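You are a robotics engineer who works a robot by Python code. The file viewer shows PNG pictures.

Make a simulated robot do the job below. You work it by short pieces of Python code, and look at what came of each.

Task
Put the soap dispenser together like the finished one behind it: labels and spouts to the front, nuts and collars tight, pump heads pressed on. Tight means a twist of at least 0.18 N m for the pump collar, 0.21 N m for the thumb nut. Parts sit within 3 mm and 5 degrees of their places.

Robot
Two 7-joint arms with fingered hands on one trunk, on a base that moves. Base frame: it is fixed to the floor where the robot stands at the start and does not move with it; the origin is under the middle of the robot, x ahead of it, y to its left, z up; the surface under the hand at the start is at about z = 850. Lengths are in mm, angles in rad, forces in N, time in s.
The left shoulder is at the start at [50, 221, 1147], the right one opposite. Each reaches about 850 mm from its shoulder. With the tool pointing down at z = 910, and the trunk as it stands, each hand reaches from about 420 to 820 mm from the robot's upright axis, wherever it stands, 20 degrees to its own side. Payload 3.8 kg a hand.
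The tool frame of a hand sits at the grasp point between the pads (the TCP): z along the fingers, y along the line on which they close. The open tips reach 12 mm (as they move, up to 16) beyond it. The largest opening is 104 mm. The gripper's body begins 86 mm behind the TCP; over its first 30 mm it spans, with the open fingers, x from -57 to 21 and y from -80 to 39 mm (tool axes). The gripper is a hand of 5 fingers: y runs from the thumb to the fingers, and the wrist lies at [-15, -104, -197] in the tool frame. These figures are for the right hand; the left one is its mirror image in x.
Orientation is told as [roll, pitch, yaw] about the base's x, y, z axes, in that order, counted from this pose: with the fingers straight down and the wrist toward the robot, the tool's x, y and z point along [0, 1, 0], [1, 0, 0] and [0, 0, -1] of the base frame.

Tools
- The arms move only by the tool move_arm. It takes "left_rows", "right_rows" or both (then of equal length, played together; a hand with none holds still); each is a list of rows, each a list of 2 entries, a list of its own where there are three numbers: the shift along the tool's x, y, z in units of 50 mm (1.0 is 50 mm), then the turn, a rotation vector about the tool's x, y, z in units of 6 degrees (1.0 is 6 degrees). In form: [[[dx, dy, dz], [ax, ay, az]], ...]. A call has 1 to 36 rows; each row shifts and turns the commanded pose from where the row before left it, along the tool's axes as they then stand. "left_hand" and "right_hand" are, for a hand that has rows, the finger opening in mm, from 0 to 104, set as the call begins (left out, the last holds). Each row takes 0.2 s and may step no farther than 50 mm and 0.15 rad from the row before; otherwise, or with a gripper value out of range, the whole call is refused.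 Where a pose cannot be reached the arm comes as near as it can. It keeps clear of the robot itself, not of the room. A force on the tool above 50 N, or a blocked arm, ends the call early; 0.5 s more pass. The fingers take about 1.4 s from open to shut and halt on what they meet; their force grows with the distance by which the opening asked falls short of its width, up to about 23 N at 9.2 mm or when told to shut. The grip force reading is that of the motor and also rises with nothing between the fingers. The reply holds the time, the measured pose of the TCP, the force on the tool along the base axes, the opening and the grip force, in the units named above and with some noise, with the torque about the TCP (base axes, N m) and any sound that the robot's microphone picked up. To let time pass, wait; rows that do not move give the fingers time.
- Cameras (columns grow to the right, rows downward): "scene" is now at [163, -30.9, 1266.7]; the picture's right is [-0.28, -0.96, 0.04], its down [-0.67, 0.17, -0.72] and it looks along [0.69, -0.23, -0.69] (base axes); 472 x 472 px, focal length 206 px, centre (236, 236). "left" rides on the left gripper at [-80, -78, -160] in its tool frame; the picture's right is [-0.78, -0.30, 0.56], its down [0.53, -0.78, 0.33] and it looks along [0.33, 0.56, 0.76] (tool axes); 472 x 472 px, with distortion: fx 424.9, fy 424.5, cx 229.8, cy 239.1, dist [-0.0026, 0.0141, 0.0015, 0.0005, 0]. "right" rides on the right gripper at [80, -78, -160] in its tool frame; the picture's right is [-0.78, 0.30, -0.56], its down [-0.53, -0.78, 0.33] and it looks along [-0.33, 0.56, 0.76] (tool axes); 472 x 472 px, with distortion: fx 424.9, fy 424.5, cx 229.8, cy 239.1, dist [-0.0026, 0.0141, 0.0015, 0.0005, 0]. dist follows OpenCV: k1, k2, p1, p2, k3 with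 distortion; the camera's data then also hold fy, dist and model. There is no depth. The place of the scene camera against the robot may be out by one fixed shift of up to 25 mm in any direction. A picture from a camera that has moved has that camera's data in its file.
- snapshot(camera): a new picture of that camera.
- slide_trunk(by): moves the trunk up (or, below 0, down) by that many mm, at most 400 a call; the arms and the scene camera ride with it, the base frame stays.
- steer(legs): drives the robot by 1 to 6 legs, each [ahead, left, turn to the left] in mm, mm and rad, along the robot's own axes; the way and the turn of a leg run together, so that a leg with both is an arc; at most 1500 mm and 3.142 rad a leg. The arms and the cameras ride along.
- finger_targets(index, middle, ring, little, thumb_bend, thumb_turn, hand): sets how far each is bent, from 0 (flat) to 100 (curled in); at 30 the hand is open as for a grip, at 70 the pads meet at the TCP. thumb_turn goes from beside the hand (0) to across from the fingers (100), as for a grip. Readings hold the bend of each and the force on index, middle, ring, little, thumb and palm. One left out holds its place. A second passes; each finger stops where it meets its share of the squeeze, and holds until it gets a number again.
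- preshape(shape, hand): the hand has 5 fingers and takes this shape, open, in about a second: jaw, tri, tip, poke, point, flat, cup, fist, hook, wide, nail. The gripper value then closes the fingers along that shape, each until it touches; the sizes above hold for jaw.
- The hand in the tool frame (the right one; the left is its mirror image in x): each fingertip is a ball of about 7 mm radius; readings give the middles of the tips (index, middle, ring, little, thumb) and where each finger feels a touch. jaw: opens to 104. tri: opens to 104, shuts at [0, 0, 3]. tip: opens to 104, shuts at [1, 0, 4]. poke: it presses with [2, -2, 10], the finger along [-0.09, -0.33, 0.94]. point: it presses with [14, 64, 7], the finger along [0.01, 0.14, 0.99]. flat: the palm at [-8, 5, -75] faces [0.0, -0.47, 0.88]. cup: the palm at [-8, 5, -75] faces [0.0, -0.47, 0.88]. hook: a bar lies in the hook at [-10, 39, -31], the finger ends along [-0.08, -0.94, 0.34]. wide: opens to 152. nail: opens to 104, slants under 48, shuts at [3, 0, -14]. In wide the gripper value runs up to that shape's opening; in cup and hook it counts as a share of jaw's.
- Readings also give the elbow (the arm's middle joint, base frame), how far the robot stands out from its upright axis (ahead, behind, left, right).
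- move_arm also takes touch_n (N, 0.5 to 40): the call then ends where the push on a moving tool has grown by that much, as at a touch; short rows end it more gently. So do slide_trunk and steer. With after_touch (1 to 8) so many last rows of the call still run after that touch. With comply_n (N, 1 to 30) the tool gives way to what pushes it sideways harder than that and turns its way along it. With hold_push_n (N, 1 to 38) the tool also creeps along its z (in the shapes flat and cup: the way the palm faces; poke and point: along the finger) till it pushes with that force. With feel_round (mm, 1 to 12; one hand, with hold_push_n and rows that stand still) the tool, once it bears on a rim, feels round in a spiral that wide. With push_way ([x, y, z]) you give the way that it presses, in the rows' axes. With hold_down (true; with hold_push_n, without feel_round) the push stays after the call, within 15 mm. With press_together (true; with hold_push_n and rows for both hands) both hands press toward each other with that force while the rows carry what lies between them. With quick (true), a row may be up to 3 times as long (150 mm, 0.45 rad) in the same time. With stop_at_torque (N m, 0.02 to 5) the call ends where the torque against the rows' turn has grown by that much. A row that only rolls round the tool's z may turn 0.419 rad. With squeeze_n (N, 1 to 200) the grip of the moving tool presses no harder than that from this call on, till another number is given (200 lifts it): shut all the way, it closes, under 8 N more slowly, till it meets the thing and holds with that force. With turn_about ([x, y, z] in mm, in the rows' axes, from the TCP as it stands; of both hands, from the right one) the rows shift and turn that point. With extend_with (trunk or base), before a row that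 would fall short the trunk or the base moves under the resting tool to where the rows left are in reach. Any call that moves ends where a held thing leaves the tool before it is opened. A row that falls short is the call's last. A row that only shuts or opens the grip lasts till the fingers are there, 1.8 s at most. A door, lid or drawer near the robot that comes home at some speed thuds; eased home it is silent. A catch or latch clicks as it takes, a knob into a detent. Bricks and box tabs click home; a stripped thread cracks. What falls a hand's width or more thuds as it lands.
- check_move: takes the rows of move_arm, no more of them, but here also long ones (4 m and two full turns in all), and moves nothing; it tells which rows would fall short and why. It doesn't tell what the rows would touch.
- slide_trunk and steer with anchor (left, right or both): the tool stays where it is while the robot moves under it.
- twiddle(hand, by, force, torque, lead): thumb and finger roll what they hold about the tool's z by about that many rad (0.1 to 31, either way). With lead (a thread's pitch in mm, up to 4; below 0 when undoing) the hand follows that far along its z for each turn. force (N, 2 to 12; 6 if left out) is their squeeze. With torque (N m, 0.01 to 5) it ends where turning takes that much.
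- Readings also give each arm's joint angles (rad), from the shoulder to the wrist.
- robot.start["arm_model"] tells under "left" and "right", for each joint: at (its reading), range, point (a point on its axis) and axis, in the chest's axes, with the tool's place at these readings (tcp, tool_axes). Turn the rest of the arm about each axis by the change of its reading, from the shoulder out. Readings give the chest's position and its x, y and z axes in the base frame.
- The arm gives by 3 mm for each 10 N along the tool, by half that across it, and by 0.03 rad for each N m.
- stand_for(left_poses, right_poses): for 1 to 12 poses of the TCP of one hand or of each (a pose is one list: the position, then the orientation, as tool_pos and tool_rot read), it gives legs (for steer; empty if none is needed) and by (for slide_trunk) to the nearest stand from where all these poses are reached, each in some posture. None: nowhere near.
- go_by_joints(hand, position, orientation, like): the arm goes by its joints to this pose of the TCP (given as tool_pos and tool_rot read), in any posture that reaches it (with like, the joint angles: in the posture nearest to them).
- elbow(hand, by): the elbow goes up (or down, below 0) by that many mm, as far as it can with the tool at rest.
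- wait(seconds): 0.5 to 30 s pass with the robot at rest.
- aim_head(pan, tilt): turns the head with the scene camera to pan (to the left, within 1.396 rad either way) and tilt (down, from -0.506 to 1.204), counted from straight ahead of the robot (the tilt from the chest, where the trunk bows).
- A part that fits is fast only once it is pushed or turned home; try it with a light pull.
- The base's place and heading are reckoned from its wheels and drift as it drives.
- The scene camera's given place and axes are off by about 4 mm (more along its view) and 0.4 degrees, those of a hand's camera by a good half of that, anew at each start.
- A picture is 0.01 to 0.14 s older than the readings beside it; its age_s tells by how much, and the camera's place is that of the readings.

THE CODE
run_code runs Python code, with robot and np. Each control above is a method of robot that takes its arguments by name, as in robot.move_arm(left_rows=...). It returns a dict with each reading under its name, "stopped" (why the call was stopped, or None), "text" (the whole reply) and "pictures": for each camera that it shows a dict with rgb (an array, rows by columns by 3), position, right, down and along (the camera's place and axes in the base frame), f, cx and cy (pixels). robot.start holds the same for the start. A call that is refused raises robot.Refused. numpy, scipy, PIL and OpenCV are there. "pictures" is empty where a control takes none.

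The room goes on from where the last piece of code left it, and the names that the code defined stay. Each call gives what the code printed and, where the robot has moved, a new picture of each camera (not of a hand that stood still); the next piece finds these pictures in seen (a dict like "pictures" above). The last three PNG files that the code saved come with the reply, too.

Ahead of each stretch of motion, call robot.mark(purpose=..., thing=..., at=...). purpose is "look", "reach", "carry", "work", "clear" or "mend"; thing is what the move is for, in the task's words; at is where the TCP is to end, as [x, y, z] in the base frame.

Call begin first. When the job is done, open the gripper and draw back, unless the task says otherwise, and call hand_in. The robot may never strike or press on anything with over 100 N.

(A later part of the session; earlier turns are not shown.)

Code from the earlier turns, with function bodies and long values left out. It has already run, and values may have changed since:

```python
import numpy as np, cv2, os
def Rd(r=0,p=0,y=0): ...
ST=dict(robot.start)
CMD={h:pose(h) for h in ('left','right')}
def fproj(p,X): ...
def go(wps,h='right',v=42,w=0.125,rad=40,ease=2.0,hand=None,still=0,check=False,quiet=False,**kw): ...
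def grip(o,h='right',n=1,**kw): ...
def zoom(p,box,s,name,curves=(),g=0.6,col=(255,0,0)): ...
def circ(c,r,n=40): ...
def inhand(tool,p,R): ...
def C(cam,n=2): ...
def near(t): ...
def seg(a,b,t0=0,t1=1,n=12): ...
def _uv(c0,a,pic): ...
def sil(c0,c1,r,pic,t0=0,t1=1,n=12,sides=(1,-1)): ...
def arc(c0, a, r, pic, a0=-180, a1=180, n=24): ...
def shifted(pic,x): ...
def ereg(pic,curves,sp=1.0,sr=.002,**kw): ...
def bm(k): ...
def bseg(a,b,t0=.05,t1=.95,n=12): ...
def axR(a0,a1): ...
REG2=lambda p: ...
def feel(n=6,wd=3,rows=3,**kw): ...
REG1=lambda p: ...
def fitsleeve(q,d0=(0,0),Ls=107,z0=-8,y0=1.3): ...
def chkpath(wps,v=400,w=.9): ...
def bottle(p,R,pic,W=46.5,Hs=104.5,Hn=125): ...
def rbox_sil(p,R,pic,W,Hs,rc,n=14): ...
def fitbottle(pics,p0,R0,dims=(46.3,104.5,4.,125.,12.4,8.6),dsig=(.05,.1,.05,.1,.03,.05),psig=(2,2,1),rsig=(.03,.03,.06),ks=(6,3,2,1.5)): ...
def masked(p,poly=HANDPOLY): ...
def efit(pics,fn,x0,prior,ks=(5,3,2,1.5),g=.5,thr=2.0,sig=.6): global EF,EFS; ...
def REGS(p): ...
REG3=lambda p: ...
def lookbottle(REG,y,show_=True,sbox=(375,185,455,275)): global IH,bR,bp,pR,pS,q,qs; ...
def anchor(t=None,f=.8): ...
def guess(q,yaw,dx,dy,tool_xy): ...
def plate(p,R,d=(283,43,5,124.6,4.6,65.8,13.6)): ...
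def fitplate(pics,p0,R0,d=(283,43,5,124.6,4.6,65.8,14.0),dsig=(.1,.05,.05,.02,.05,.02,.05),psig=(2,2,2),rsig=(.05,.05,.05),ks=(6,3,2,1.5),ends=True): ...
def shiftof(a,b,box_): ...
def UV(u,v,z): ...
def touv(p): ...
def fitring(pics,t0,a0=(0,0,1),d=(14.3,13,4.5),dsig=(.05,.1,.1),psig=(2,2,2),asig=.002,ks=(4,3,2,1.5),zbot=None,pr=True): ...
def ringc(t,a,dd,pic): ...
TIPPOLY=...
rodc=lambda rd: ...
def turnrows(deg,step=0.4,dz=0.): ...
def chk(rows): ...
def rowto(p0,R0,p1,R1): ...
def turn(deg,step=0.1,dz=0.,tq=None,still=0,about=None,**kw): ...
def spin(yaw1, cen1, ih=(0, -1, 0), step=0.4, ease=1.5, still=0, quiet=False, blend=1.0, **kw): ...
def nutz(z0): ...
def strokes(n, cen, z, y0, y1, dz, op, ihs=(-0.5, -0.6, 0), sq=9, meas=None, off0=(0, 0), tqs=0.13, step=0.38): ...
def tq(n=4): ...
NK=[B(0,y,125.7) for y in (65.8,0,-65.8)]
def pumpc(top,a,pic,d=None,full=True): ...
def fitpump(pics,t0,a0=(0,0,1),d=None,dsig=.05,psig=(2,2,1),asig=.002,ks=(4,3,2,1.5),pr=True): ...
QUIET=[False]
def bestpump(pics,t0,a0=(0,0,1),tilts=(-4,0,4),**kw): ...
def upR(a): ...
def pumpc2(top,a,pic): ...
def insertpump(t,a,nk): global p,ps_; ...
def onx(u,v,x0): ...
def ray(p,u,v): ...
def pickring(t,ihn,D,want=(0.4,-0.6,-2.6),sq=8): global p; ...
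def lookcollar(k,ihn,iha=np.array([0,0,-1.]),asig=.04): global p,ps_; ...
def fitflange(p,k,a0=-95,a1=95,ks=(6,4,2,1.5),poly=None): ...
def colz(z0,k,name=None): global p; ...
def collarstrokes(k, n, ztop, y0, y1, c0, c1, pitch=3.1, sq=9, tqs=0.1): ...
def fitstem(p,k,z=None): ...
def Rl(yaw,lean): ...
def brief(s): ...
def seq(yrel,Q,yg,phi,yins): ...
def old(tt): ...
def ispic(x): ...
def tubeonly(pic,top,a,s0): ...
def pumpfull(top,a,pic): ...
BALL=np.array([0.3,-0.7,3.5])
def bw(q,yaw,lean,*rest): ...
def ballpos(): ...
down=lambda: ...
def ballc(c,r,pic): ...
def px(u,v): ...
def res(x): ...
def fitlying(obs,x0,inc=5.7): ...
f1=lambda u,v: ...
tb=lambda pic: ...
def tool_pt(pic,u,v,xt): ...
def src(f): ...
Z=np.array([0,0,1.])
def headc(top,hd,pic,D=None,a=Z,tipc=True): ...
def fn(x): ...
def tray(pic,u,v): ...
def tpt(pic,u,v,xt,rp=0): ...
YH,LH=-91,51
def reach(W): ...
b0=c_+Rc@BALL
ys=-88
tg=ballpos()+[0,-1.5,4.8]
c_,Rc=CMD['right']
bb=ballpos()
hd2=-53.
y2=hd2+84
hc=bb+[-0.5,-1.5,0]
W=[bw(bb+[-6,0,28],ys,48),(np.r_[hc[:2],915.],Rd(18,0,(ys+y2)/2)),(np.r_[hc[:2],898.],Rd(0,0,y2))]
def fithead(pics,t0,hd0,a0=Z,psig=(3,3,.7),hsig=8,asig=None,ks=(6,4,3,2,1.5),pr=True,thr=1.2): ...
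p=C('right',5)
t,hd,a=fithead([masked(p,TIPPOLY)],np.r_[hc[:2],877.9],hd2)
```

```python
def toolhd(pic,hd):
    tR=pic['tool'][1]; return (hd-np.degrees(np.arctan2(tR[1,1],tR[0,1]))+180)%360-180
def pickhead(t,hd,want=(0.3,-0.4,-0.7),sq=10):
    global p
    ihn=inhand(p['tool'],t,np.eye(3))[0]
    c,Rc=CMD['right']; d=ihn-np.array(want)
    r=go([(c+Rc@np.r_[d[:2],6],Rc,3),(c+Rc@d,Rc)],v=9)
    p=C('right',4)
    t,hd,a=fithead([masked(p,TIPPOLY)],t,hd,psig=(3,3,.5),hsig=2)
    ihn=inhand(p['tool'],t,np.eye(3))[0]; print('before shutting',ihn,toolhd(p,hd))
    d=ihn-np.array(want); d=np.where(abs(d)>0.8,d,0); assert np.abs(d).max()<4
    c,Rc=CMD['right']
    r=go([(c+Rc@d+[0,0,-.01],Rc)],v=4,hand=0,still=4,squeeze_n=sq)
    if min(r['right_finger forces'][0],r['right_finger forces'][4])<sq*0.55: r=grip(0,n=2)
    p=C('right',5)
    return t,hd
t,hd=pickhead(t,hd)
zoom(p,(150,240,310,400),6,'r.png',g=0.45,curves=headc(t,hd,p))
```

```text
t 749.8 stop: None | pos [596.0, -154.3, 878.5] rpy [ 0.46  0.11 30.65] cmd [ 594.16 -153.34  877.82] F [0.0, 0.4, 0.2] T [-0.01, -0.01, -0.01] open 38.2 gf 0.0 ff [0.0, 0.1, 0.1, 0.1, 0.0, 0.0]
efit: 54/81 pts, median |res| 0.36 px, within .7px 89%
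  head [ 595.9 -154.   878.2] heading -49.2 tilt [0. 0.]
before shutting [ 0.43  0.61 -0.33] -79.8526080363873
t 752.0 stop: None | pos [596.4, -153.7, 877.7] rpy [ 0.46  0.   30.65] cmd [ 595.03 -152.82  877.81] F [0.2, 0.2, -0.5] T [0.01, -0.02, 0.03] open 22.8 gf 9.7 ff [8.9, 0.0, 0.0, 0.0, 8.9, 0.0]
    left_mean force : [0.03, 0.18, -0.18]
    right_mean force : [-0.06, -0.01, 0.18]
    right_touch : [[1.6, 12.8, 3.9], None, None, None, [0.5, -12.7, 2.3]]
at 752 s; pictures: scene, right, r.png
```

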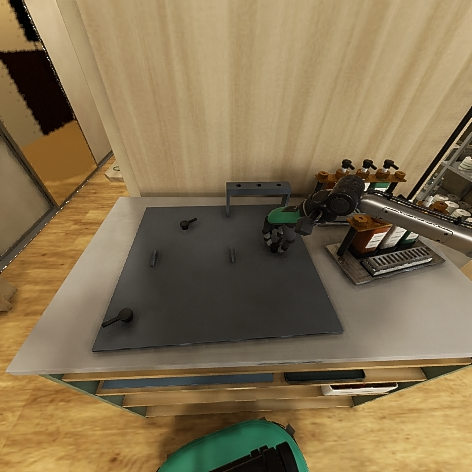

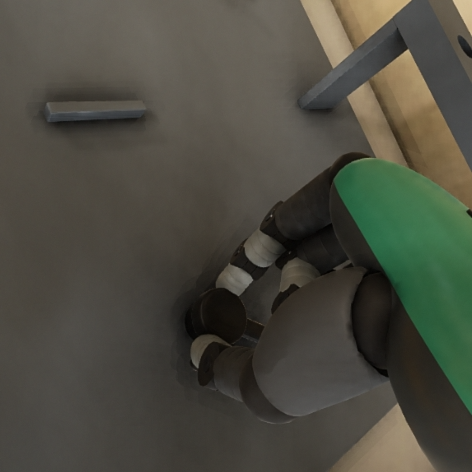

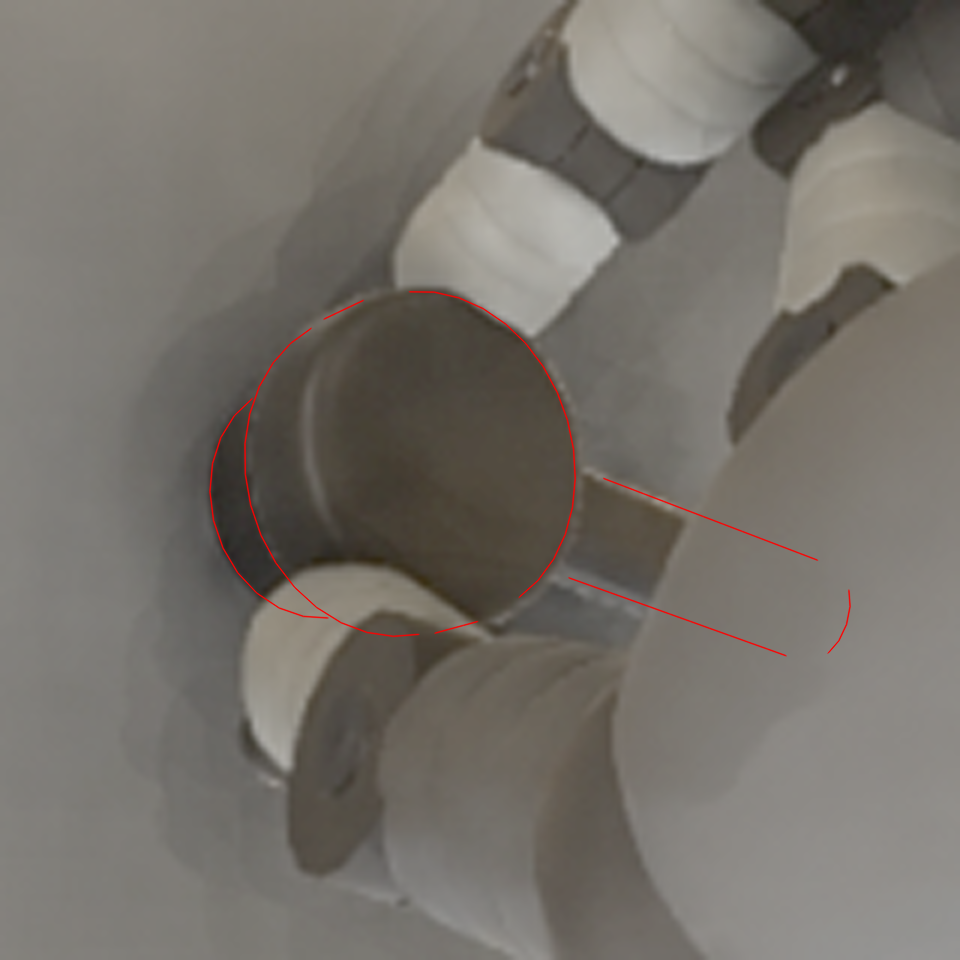

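```python
HPOLY=np.array([[212,268],[250,192],[330,152],[472,148],[472,472],[300,425],[243,400],[192,378],[188,342],[205,331],[222,336],[235,345],[252,345],[258,330],[268,312],[262,300],[250,280],[238,296],[214,286]],np.float32)
t,hd,a=fithead([masked(p,HPOLY)],t,hd,psig=(2,2,.4),hsig=1.5)
ihn=inhand(p['tool'],t,np.eye(3))[0]; print(ihn,toolhd(p,hd))
rel=-81.2; FRONT=179.7
yk=FRONT-rel-360; Rk=Rd(0,0,yk)
k=2
c_,Rc=CMD['right']
hov=np.r_[NK[k][:2],1039.5]-Rk@ihn
W=[(c_+[0,-3,60],Rc),(np.array([572,-320,1066.]),Rd(0,0,-35)),(hov+[1,12,22],Rd(0,0,yk+3)),(hov,Rk)]
print(yk,chkpath(W))
robot.mark(purpose='carry',thing='pump head',at=[float(v) for v in hov-[0,0,16]])
s=go(W,v=30,w=0.125,rad=30)
p=C('right',6); ps=C('scene',4)
tp,tR=p['tool']
t,hd,a=fithead([masked(p,HPOLY)],tp+tR@ihn,FRONT,psig=(1.5,1.5,.4),hsig=1.5,asig=0.03,ks=(4,3,2,1.5))
print(inhand(p['tool'],t,np.eye(3))[0])
def stemc(top,pic): return [circ(top,3.95),circ(top-[0,0,12],7.07),arc(top-[0,0,22.4],Z,17.55,pic),]+sil(top,top-[0,0,12],3.95,pic)
zoom(p,(110,240,300,420),5,'r.png',g=0.5,curves=headc(t,hd,p,a=a)+stemc(np.r_[NK[k][:2],1013.4],p))
uv=fproj(ps,t[None])[0].astype(int); x0=min(uv[0]-40,472-80)
zoom(ps,(x0,uv[1]-30,x0+80,uv[1]+40),11,'s.png',curves=headc(t,hd,ps,a=a)+stemc(np.r_[NK[k][:2],1013.4],ps))
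```

```text
efit: 40/81 pts, median |res| 0.33 px, within .7px 68%
  head [ 595.8 -154.2  878.3] heading -50.4 tilt [ 0. -0.]
[-0.03 -0.67 -0.12] -80.97898331494139
-99.10000000000002 every row is in reach
t 757.0 stop: None | pos [534.6, -512.4, 1038.9] rpy [ -0.34   0.17 -99.75] cmd [ 536.67 -513.1  1039.38] F [0.3, 0.0, -0.2] T [-0.02, 0.01, 0.02] open 21.9 gf 10.1 ff [8.5, 0.0, 0.0, 0.0, 8.6, 0.0]
    right_touch : [[1.1, 13.0, 4.5], None, None, None, [-0.7, -13.3, 2.6]]
efit: 40/81 pts, median |res| 0.25 px, within .7px 92%
  head [ 535.5 -511.6 1039.6] heading 178.8 tilt [-0.5  0.7]
[ 0.42 -0.69 -0.32]
at 757 s; pictures: scene, right, r.png, s.png
```

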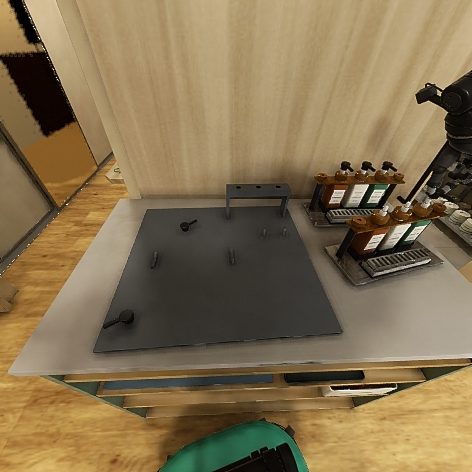

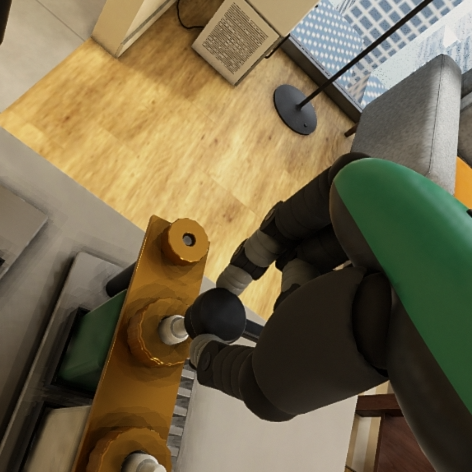

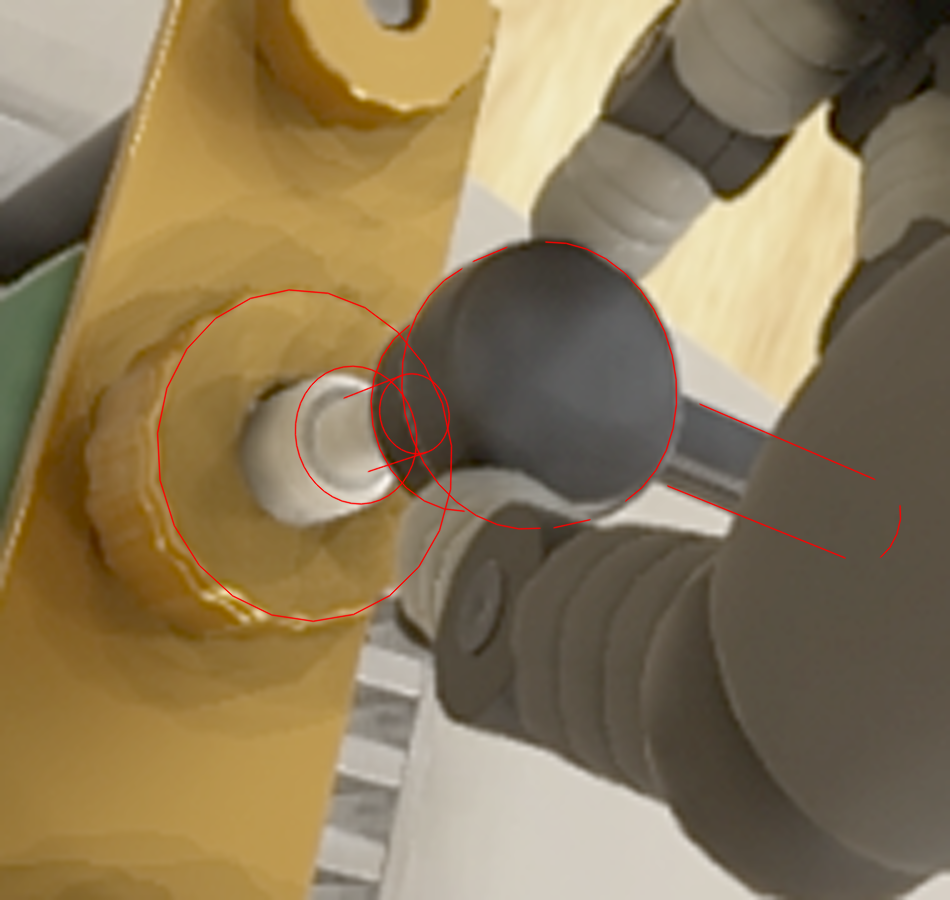

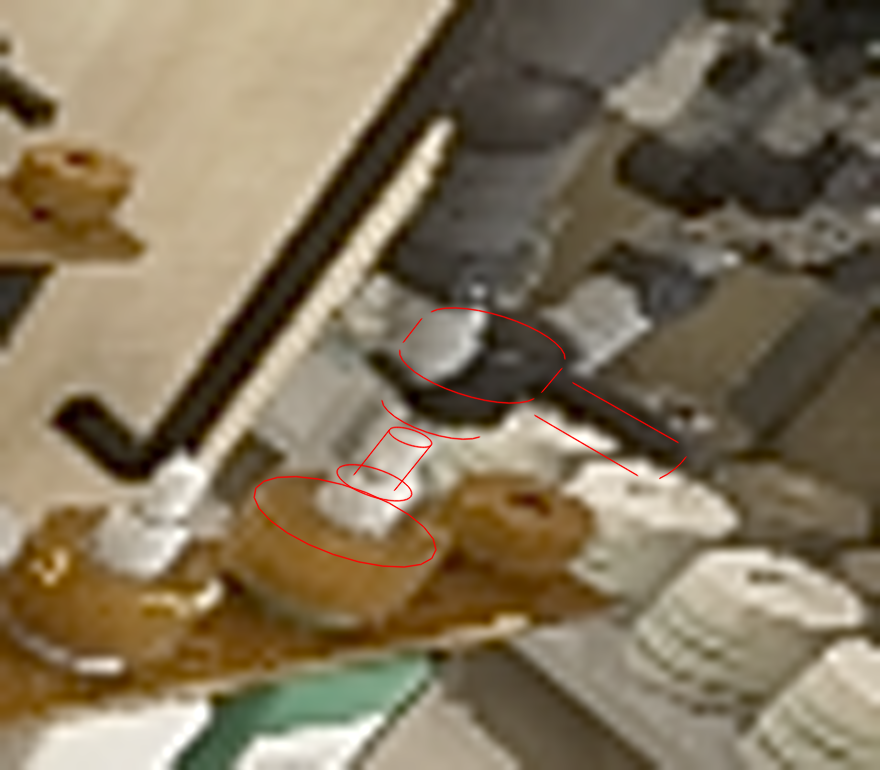

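```python
def headmask(p,t,a=Z,grow=2):
    q=masked(p,HPOLY); m=q['mask'].copy()
    pts=np.vstack([arc(t,a,12.7,p),arc(t-8.4*a,a,12.7,p),arc(t-19.5*a,a,9.5,p)])
    h=cv2.convexHull(np.round(fproj(p,pts)).astype(np.int32)); cv2.fillConvexPoly(m,h,1)
    q['mask']=cv2.dilate(m,np.ones((2*grow+1,2*grow+1),np.uint8)); return q
def axc(c,z,pic):
    b=np.r_[c,z]
    return [arc(b-0.4*Z,Z,17.3,pic,95,265,20),arc(b,Z,7.5,pic,-70,70,10),arc(b-17.3*Z,Z,17.3,pic,-70,70,16)]+sil(b+1.5*Z,b+7.5*Z,7.07,pic,0,1,5)+sil(b+12*Z,b+21*Z,3.95,pic,0,1,6)
def fitaxis(q,k,z=991.):
    x0=np.r_[NK[k][:2],z]; best=None; QUIET[0]=True
    for dx,dy in ((0,0),(1.5,0),(-1.5,0),(0,1.5),(0,-1.5)):
        x=efit([q],lambda x:[(0,c_) for c_ in axc(x[:2],x[2],q)],x0+[dx,dy,0],lambda x:(x-x0)/[3,3,.5],ks=(4,3,2,1.5),thr=1.5)
        if best is None or ESC>best[0]: best=(ESC,x)
    QUIET[0]=False; print('  axis',best[1].round(1),'score %.0f'%best[0]); return best[1]
ax_=fitaxis(headmask(p,t,a),k)
zoom(p,(110,260,260,400),6,'r.png',g=0.6,curves=headc(t,hd,p,a=a)+axc(ax_[:2],ax_[2],p))
print('bottom of head',t-19.5*a,' offset',ax_[:2]-(t-19.5*a)[:2])
```

```text
axis [ 537.5 -511.8  991.2] score 24
bottom of head [ 535.63 -511.81 1020.09]  offset [ 1.89 -0.04]
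at 757 s; pictures: r.png
```

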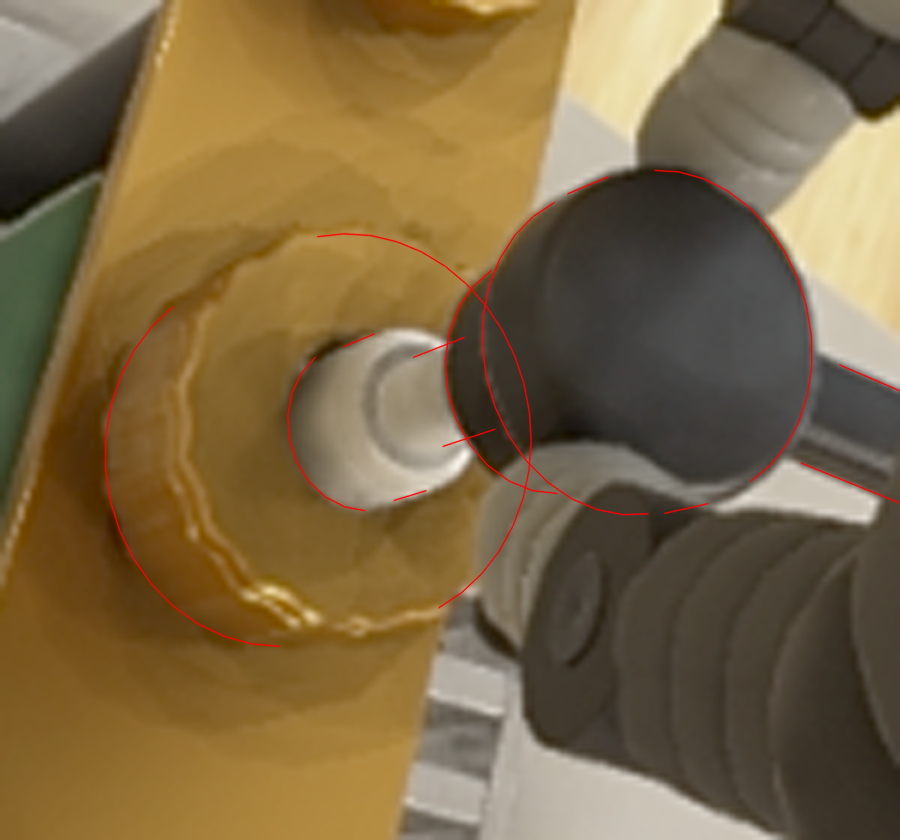

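```python
c_,Rc=CMD['right']
Rk=Rd(0,0,yk+0.8)
robot.mark(purpose='work',thing='pump head',at=[537,-512,1022])
d=np.array([1.3,0.2,0])
s=go([(c_+d+[0,0,-3],Rk,1),(c_+d+[0,0,-18],Rk)],v=1.6,touch_n=3)
def lookhead(k,ihn,name='r.png'):
    global p
    p=C('right',6); tp,tR=p['tool']
    t,hd,a=fithead([masked(p,HPOLY)],tp+tR@ihn,FRONT,psig=(1.5,1.5,.5),hsig=2,asig=0.03,ks=(4,3,2,1.5))
    ih=inhand(p['tool'],t,np.eye(3))[0]; print('  in tool',ih)
    ax_=fitaxis(headmask(p,t,a),k); print('  offset axis - head',ax_[:2]-(t-15*a)[:2],' head top above collar',t[2]-ax_[2])
    zoom(p,(120,240,290,410),5,name,g=0.6,curves=headc(t,hd,p,a=a)+axc(ax_[:2],ax_[2],p)); return t,hd,a,ax_,ih
t,hd,a,ax_,ih=lookhead(k,ihn)
```

```text
t 759.7 stop: stopped in row 11 (right hand): the force on the tool changed by as much as was asked; the commanded pose now lies on the row's line, as far along as the tool got | pos [536.9, -512.9, 1030.2] rpy [ -0.29   0.11 -98.84] cmd [ 537.97 -512.9  1030.2 ] F [0.1, 0.6, -1.2] T [0.0, 0.01, 0.03] open 21.9 gf 10.3 ff [8.6, 0.1, 0.1, 0.0, 8.5, 0.0]
    right_touch : [[0.8, 11.8, 4.1], None, None, None, [0.4, -12.8, 2.9]]
efit: 41/81 pts, median |res| 0.21 px, within .7px 93%
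  head [ 537.9 -511.5 1030.8] heading 179.4 tilt [-1.   1.1]
  in tool [ 0.51 -0.95 -0.44]
  axis [ 537.5 -512.7  991. ] score 19
  offset axis - head [-0.63 -0.85]  head top above collar 39.745849831819896
at 760 s; pictures: scene, right, r.png
```

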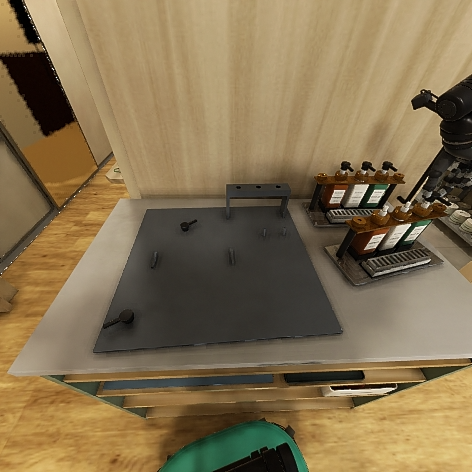

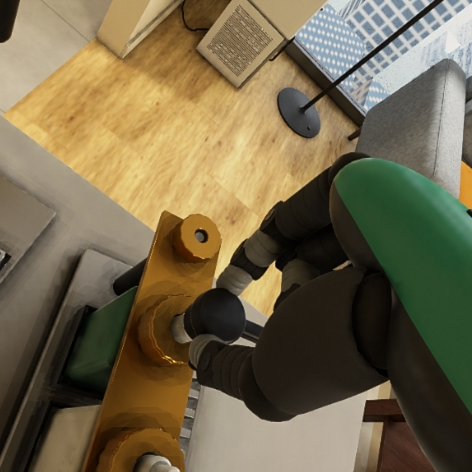

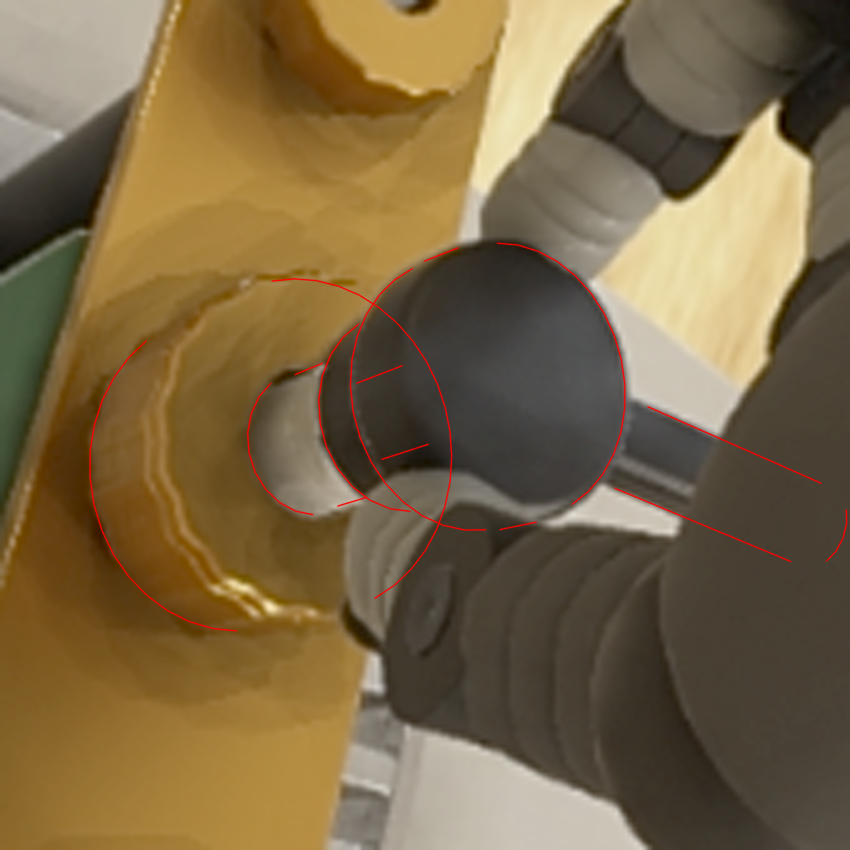

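```python
c_,Rc=CMD['right']
s=go([(c_+[-0.3,-0.5,-0.01],Rc)],v=1.6,hand=0,still=7,squeeze_n=20,hold_push_n=12)
print([ (k_,s[k_]) for k_ in s if 'sound' in k_ or 'heard' in k_ or 'mic' in k_]); print(s['text'][-400:])
t,hd,a,ax_,ih=lookhead(k,ih)
```

```text
t 761.6 stop: None | pos [538.0, -512.5, 1020.9] rpy [  0.17   0.11 -98.89] cmd [ 537.67 -513.4  1020.9 ] F [2.7, 0.4, 10.7] T [0.03, -0.03, -0.01] open 21.2 gf 20.1 ff [19.4, 0.0, 0.1, 0.1, 20.1, 0.0]
    left_mean force : [0.15, 0.07, 0.12]
    right_mean force : [1.12, -0.08, 7.26]
    right_touch : [[1.5, 12.0, 2.6], None, None, None, [-0.2, -13.5, 3.1]]
    heard : snap
[('heard', 'snap')]
ht_elbow: [216.7, -426.4, 1147.6]
right joints allow a turn about the tool's z of: [0.175, -2.967]
trunk travel left (down, up): [-233.0, 224.0]
robot x, y, heading: [95.1, 81.7, -0.002]
stands out: [484.0, 384.0, 569.0, 639.0]
chest position: [101.9, 81.7, 1160.5]
chest axes: [[0.9913, 0.0013, -0.1316], [-0.0014, 1.0, -0.0012], [0.1316, 0.0013, 0.9913]]
head pan, tilt: [-0.288, 0.628]
heard: snap
efit: 42/81 pts, median |res| 0.26 px, within .7px 90%
  head [ 538.3 -511.9 1022.1] heading 179.8 tilt [-1.8  0.7]
  in tool [ 0.19 -0.26 -0.96]
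  axis [ 539.  -512.8  991. ] score 17
  offset axis - head [ 0.31 -0.71]  head top above collar 31.115687147625067
at 762 s; pictures: scene, right, r.png
```

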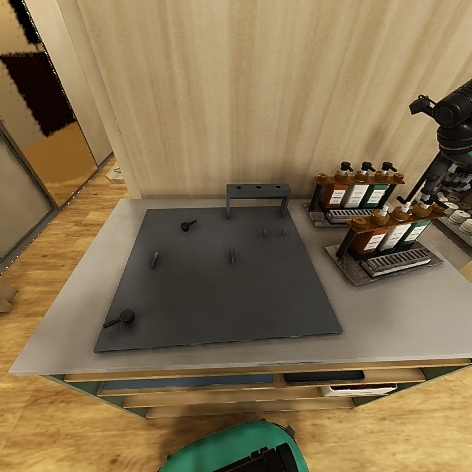

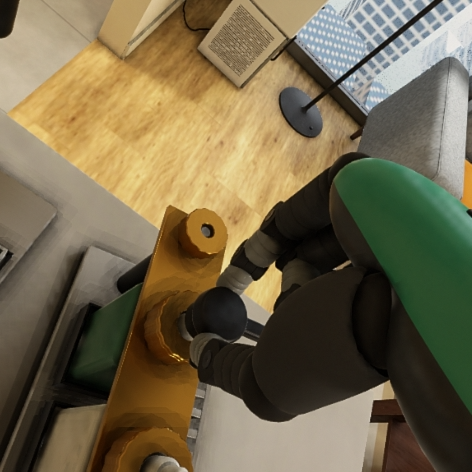

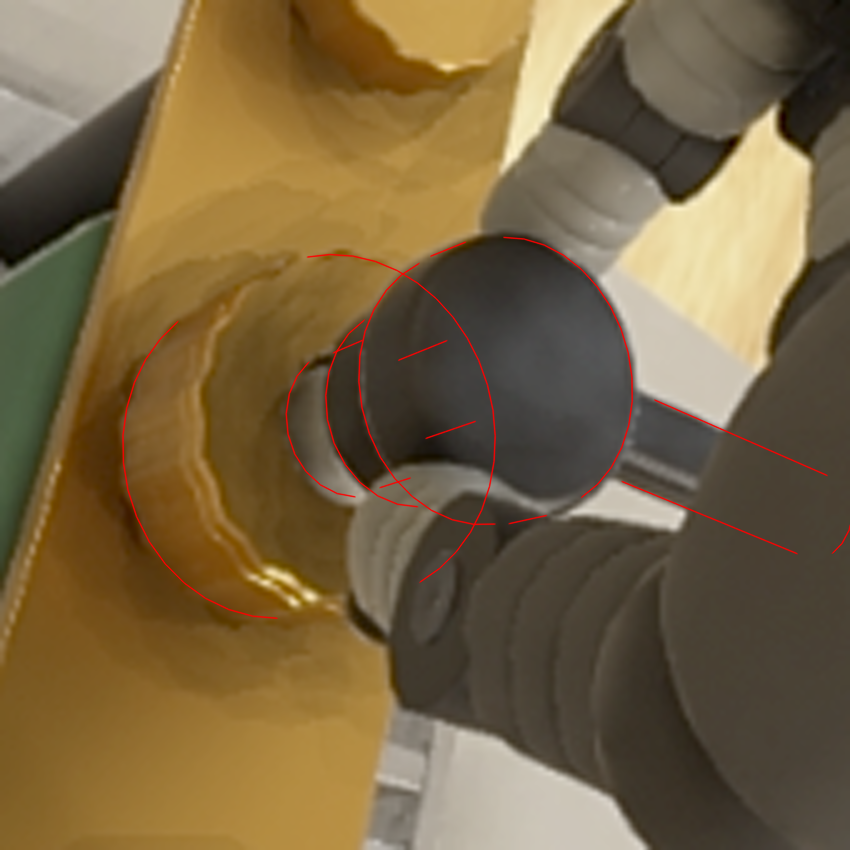

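```python
c_,Rc=CMD['right']
robot.mark(purpose='clear',thing='pump head',at=[float(v) for v in c_+[0,0,40]])
r=grip(38,n=1)
h1=np.array([747.8,68.6,877.6]); hd1=-65.; y1=hd1+82
W=[(c_+[0,2,42],Rc),(np.array([600,-290,1068.]),Rd(0,0,-50)),(np.array([712,25,960.]),Rd(0,0,y1-6)),(h1+[0,0,20],Rd(0,0,y1))]
print(chkpath(W))
robot.mark(purpose='reach',thing='pump head',at=[748,69,877])
s=go(W,v=36,w=0.125,rad=30)
p=C('right',5)
t,hd,a=fithead([masked(p,TIPPOLY)],h1,hd1,psig=(5,5,.7),ks=(10,6,4,3,2,1.5))
print(inhand(p['tool'],t,np.eye(3))[0],toolhd(p,hd))
zoom(p,(120,240,320,440),4.5,'r.png',g=0.45,curves=headc(t,hd,p))
ps=C('scene',4)
zoom(ps,(330,150,472,260),7,'s.png',g=0.6)
```

```text
t 764.0 stop: None | pos [537.1, -514.6, 1021.7] rpy [  0.17   0.11 -98.89] cmd [ 537.67 -513.4  1020.9 ] F [0.6, 0.0, 0.2] T [0.01, 0.02, 0.03] open 39.6 gf 0.0 ff [0.0, 0.1, 0.0, 0.1, 0.1, 0.0]
    left_mean force : [0.01, 0.16, 0.06]
    right_mean force : [-0.03, 0.19, 0.44]
    tips [[0.6, 26.1, 3.7], [-8.1, -3.4, -48.4], [-25.0, -7.5, -57.8], [-35.2, -7.7, -62.1], [0.4, -26.8, 3.0]]
every row is in reach
t 768.9 stop: None | pos [751.6, 67.8, 892.4] rpy [ 0.17  0.23 16.39] cmd [747.8  68.6 897.6] F [0.0, 0.0, -0.4] T [0.02, 0.01, -0.04] open 39.7 gf 0.1 ff [0.0, 0.0, 0.0, 0.1, 0.1, 0.1]
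efit: 56/81 pts, median |res| 0.15 px, within .7px 96%
  head [747.5  68.8 878. ] heading -65.5 tilt [ 0. -0.]
[ 2.11 -3.33 14.04] -81.92985296660581
at 769 s; pictures: scene, right, r.png, s.png
```

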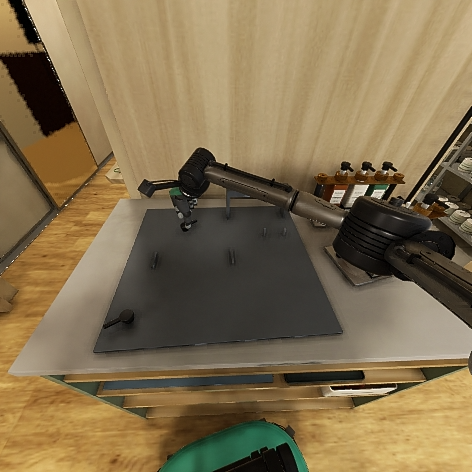

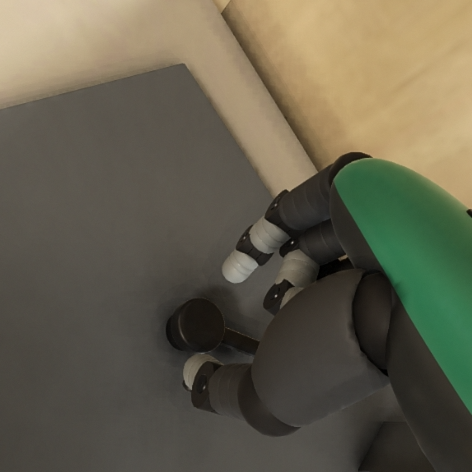

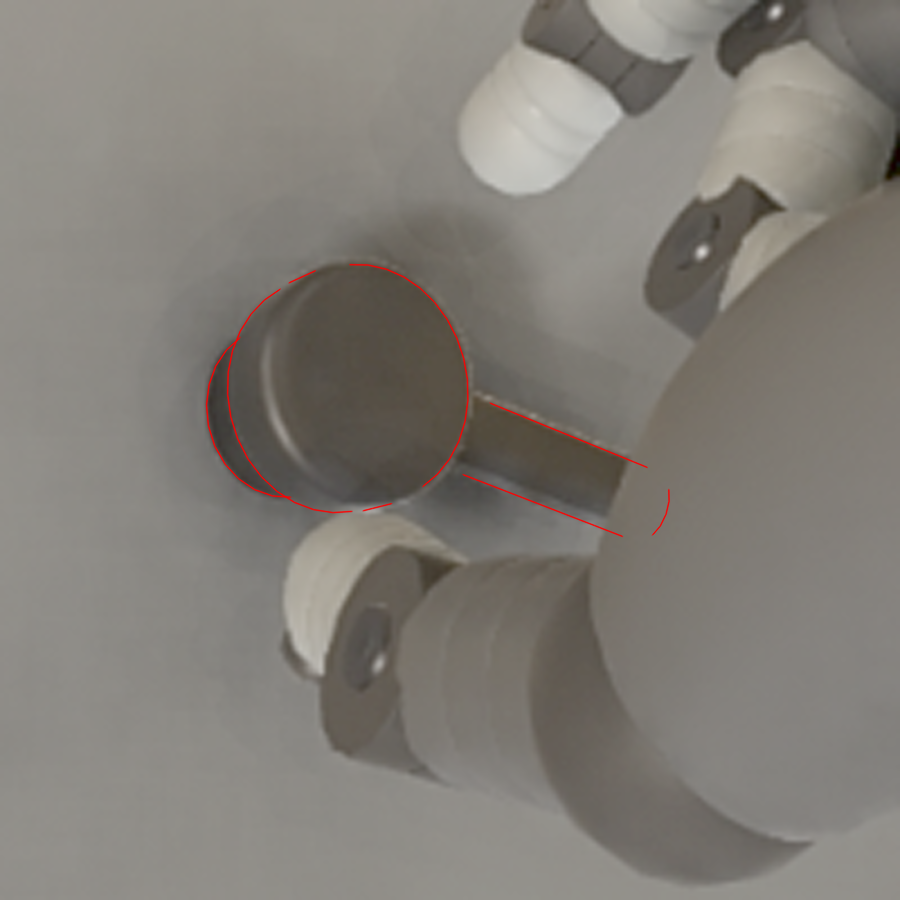

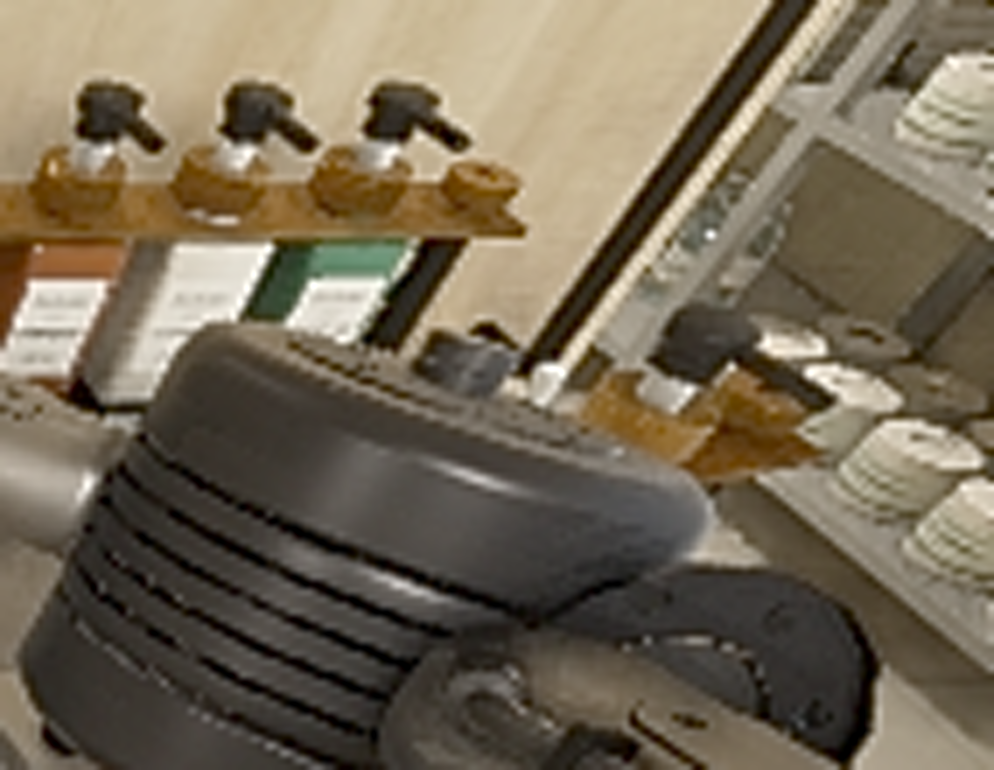

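```python
print(ST['right_elbow'])
rel1=toolhd(p,hd)
t,hd=pickhead(t,hd)
t,hd,a=fithead([masked(p,HPOLY)],t,hd,psig=(2,2,.4),hsig=1.5)
ihn=inhand(p['tool'],t,np.eye(3))[0]; print(ihn,toolhd(p,hd),rel1)
zoom(p,(150,240,310,400),6,'r.png',g=0.45,curves=headc(t,hd,p))
```

```text
[419.3, -201.3, 1074.7]
t 769.9 stop: None | pos [746.8, 68.1, 876.6] rpy [ 0.06  0.11 16.39] cmd [744.47  69.48 882.86] F [-0.5, -0.6, -0.2] T [0.02, -0.02, 0.01] open 39.7 gf 0.1 ff [0.0, 0.0, 0.1, 0.0, 0.0, 0.0]
efit: 58/81 pts, median |res| 0.27 px, within .7px 93%
  head [747.1  69.3 878.3] heading -65.5 tilt [-0. -0.]
before shutting [ 1.36  0.35 -1.2 ] -81.867819141033
t 771.4 stop: None | pos [746.0, 68.8, 878.4] rpy [ 0.06  0.11 16.39] cmd [744.16  70.49 882.85] F [-0.4, -0.9, 0.0] T [0.0, 0.0, -0.01] open 24.3 gf 9.7 ff [8.6, 0.0, 0.1, 0.0, 8.6, 0.1]
    left_mean force : [-0.08, 0.02, 0.1]
    right_mean force : [-0.04, -0.09, 0.11]
    right_touch : [[0.9, 12.1, 3.1], None, None, None, [-0.6, -14.2, 1.6]]
efit: 39/81 pts, median |res| 0.24 px, within .7px 85%
  head [745.3  68.5 878.5] heading -64.0 tilt [ 0. -0.]
[ 0.44 -1.43 -0.31] -80.36018782773255 -81.92985296660581
at 771 s; pictures: scene, right, r.png
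```

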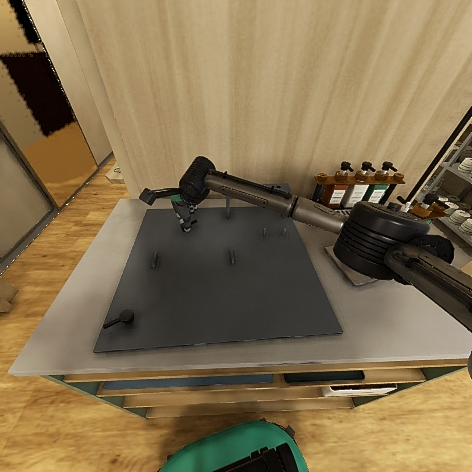

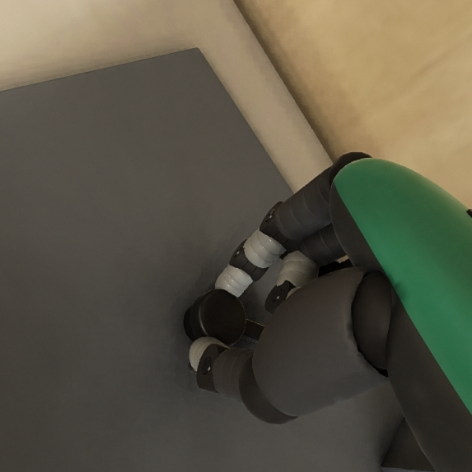

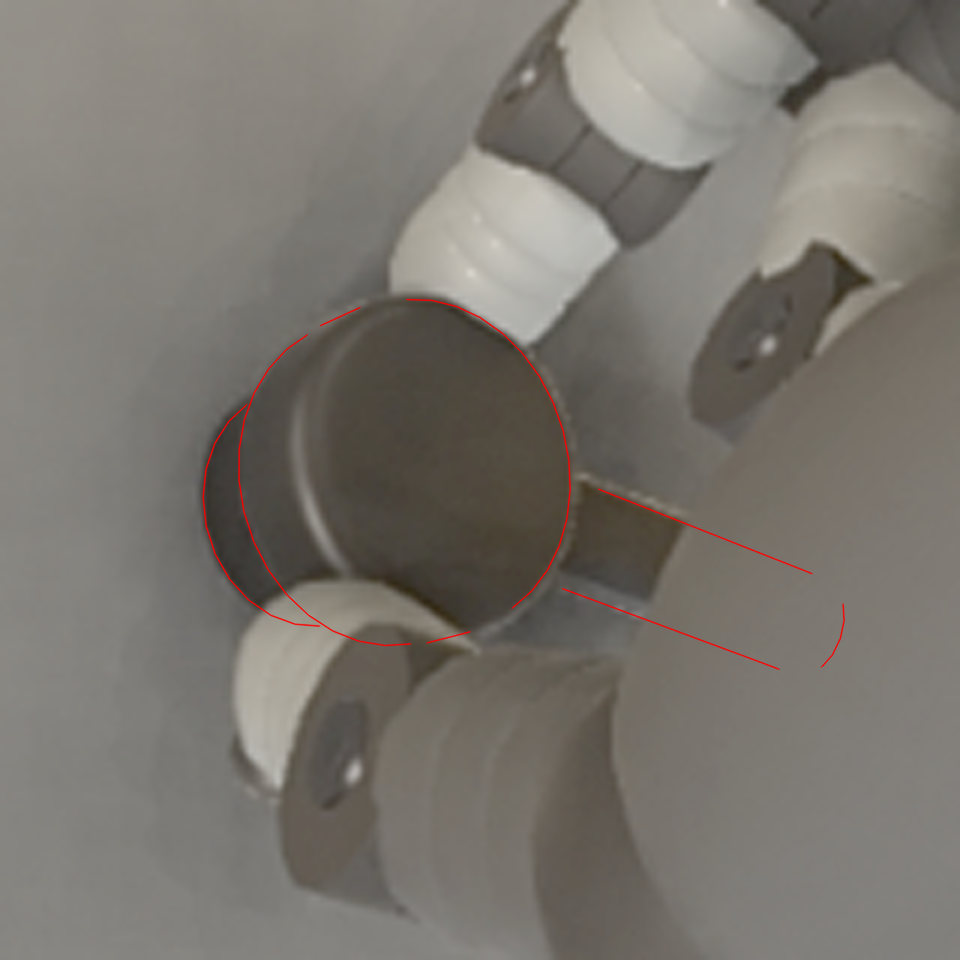

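```python
rel=-81.0; k=1
yk=FRONT-rel-360+0.7; Rk=Rd(0,0,yk)
c_,Rc=CMD['right']
hov=np.r_[NK[k][:2]+[1.5,0],1039.5]-Rk@ihn
W=[(c_+[-12,-4,70],Rc),(np.array([640,-130,1050.]),Rd(0,0,-25)),(np.array([562,-350,1072.]),Rd(0,0,-78)),(hov+[1,10,22],Rd(0,0,yk+2)),(hov,Rk)]
print(yk,chkpath(W))
robot.mark(purpose='carry',thing='pump head',at=[float(v) for v in hov-[0,0,17]])
s=go(W,v=34,w=0.125,rad=30)
t,hd,a,ax_,ih=lookhead(k,ihn)
```

```text
-98.60000000000001 every row is in reach
t 776.3 stop: None | pos [537.6, -448.4, 1032.7] rpy [ -0.23   0.34 -98.89] cmd [ 537.99 -447.98 1039.19] F [-0.5, 0.2, 0.2] T [0.02, 0.02, -0.01] open 21.9 gf 10.2 ff [8.9, 0.0, 0.0, 0.1, 8.9, 0.1]
    right_touch : [[0.2, 11.9, 4.0], None, None, None, [0.2, -13.6, 3.1]]
efit: 42/81 pts, median |res| 0.30 px, within .7px 95%
  head [ 539.2 -447.2 1033.9] heading 181.3 tilt [-0.6  1. ]
  in tool [ 0.97 -1.35 -0.9 ]
  axis [ 539.3 -447.8  991. ] score 22
  offset axis - head [-0.05 -0.29]  head top above collar 42.85718515257463
at 776 s; pictures: scene, right, r.png
```

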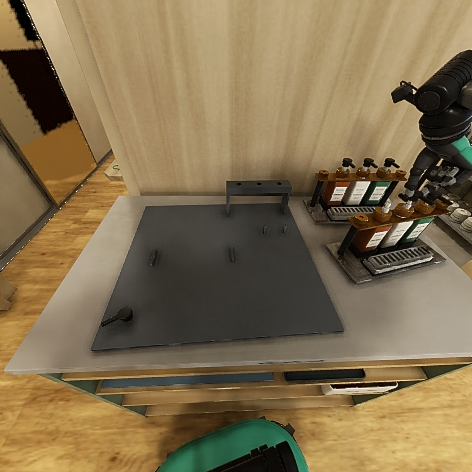

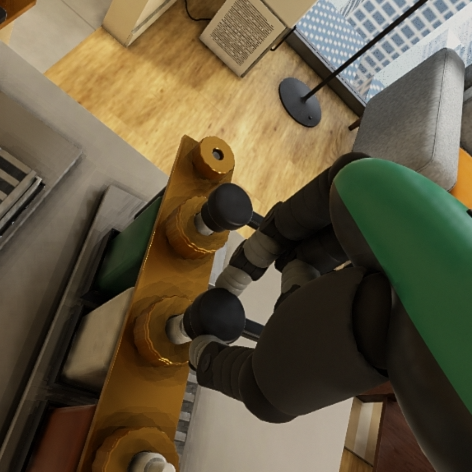

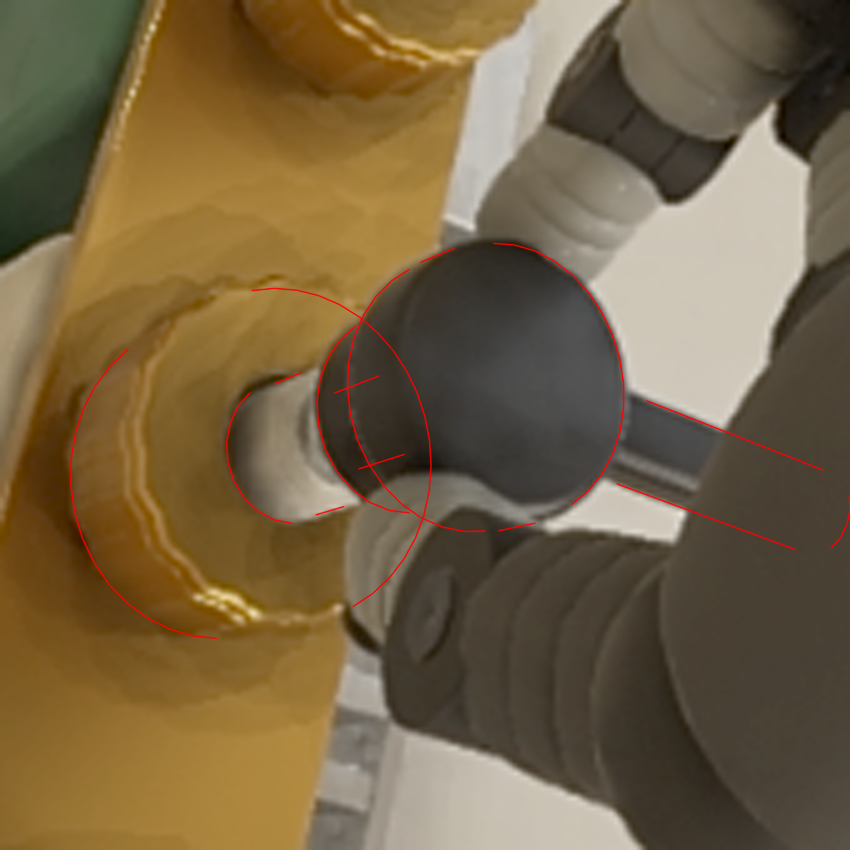

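```python
c_,Rc=CMD['right']
Rk=Rd(0,0,yk-1.0)
robot.mark(purpose='work',thing='pump head',at=[538,-448,1021])
s=go([(c_+[0,-0.2,-2.5],Rk)],v=1.4,touch_n=3)
s=go([(CMD['right'][0]+[0,0,-0.01],Rk)],v=1.6,hand=0,still=7,squeeze_n=20,hold_push_n=12)
t,hd,a,ax_,ih=lookhead(k,ih)
```

```text
t 777.5 stop: None | pos [536.8, -447.5, 1030.9] rpy [ -0.23   0.23 -99.98] cmd [ 537.99 -448.18 1036.69] F [-0.1, 0.2, 0.6] T [0.02, -0.01, -0.01] open 21.9 gf 9.5 ff [9.2, 0.0, 0.1, 0.1, 9.1, 0.0]
    right_touch : [[0.7, 12.6, 3.4], None, None, None, [0.5, -13.1, 3.7]]
t 779.4 stop: None | pos [535.3, -447.1, 1021.6] rpy [  0.17   0.06 -99.92] cmd [ 537.99 -448.18 1021.6 ] F [-1.7, -0.9, 8.6] T [-0.01, -0.02, -0.01] open 20.3 gf 20.4 ff [21.5, 0.1, 0.0, 0.0, 20.2, 0.0]
    left_mean force : [-0.05, -0.05, 0.02]
    right_mean force : [-0.74, -0.44, 5.02]
    right_touch : [[3.2, 11.5, 4.3], None, None, None, [1.9, -13.0, 2.8]]
    heard : snap
efit: 41/81 pts, median |res| 0.27 px, within .7px 90%
  head [ 537.8 -446.9 1022.8] heading 179.5 tilt [0.3 0.1]
  in tool [ 2.31 -0.63 -1.23]
  axis [ 538.2 -447.5  991.1] score 18
  offset axis - head [ 0.47 -0.52]  head top above collar 31.71827404704186
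at 779 s; pictures: scene, right, r.png
```

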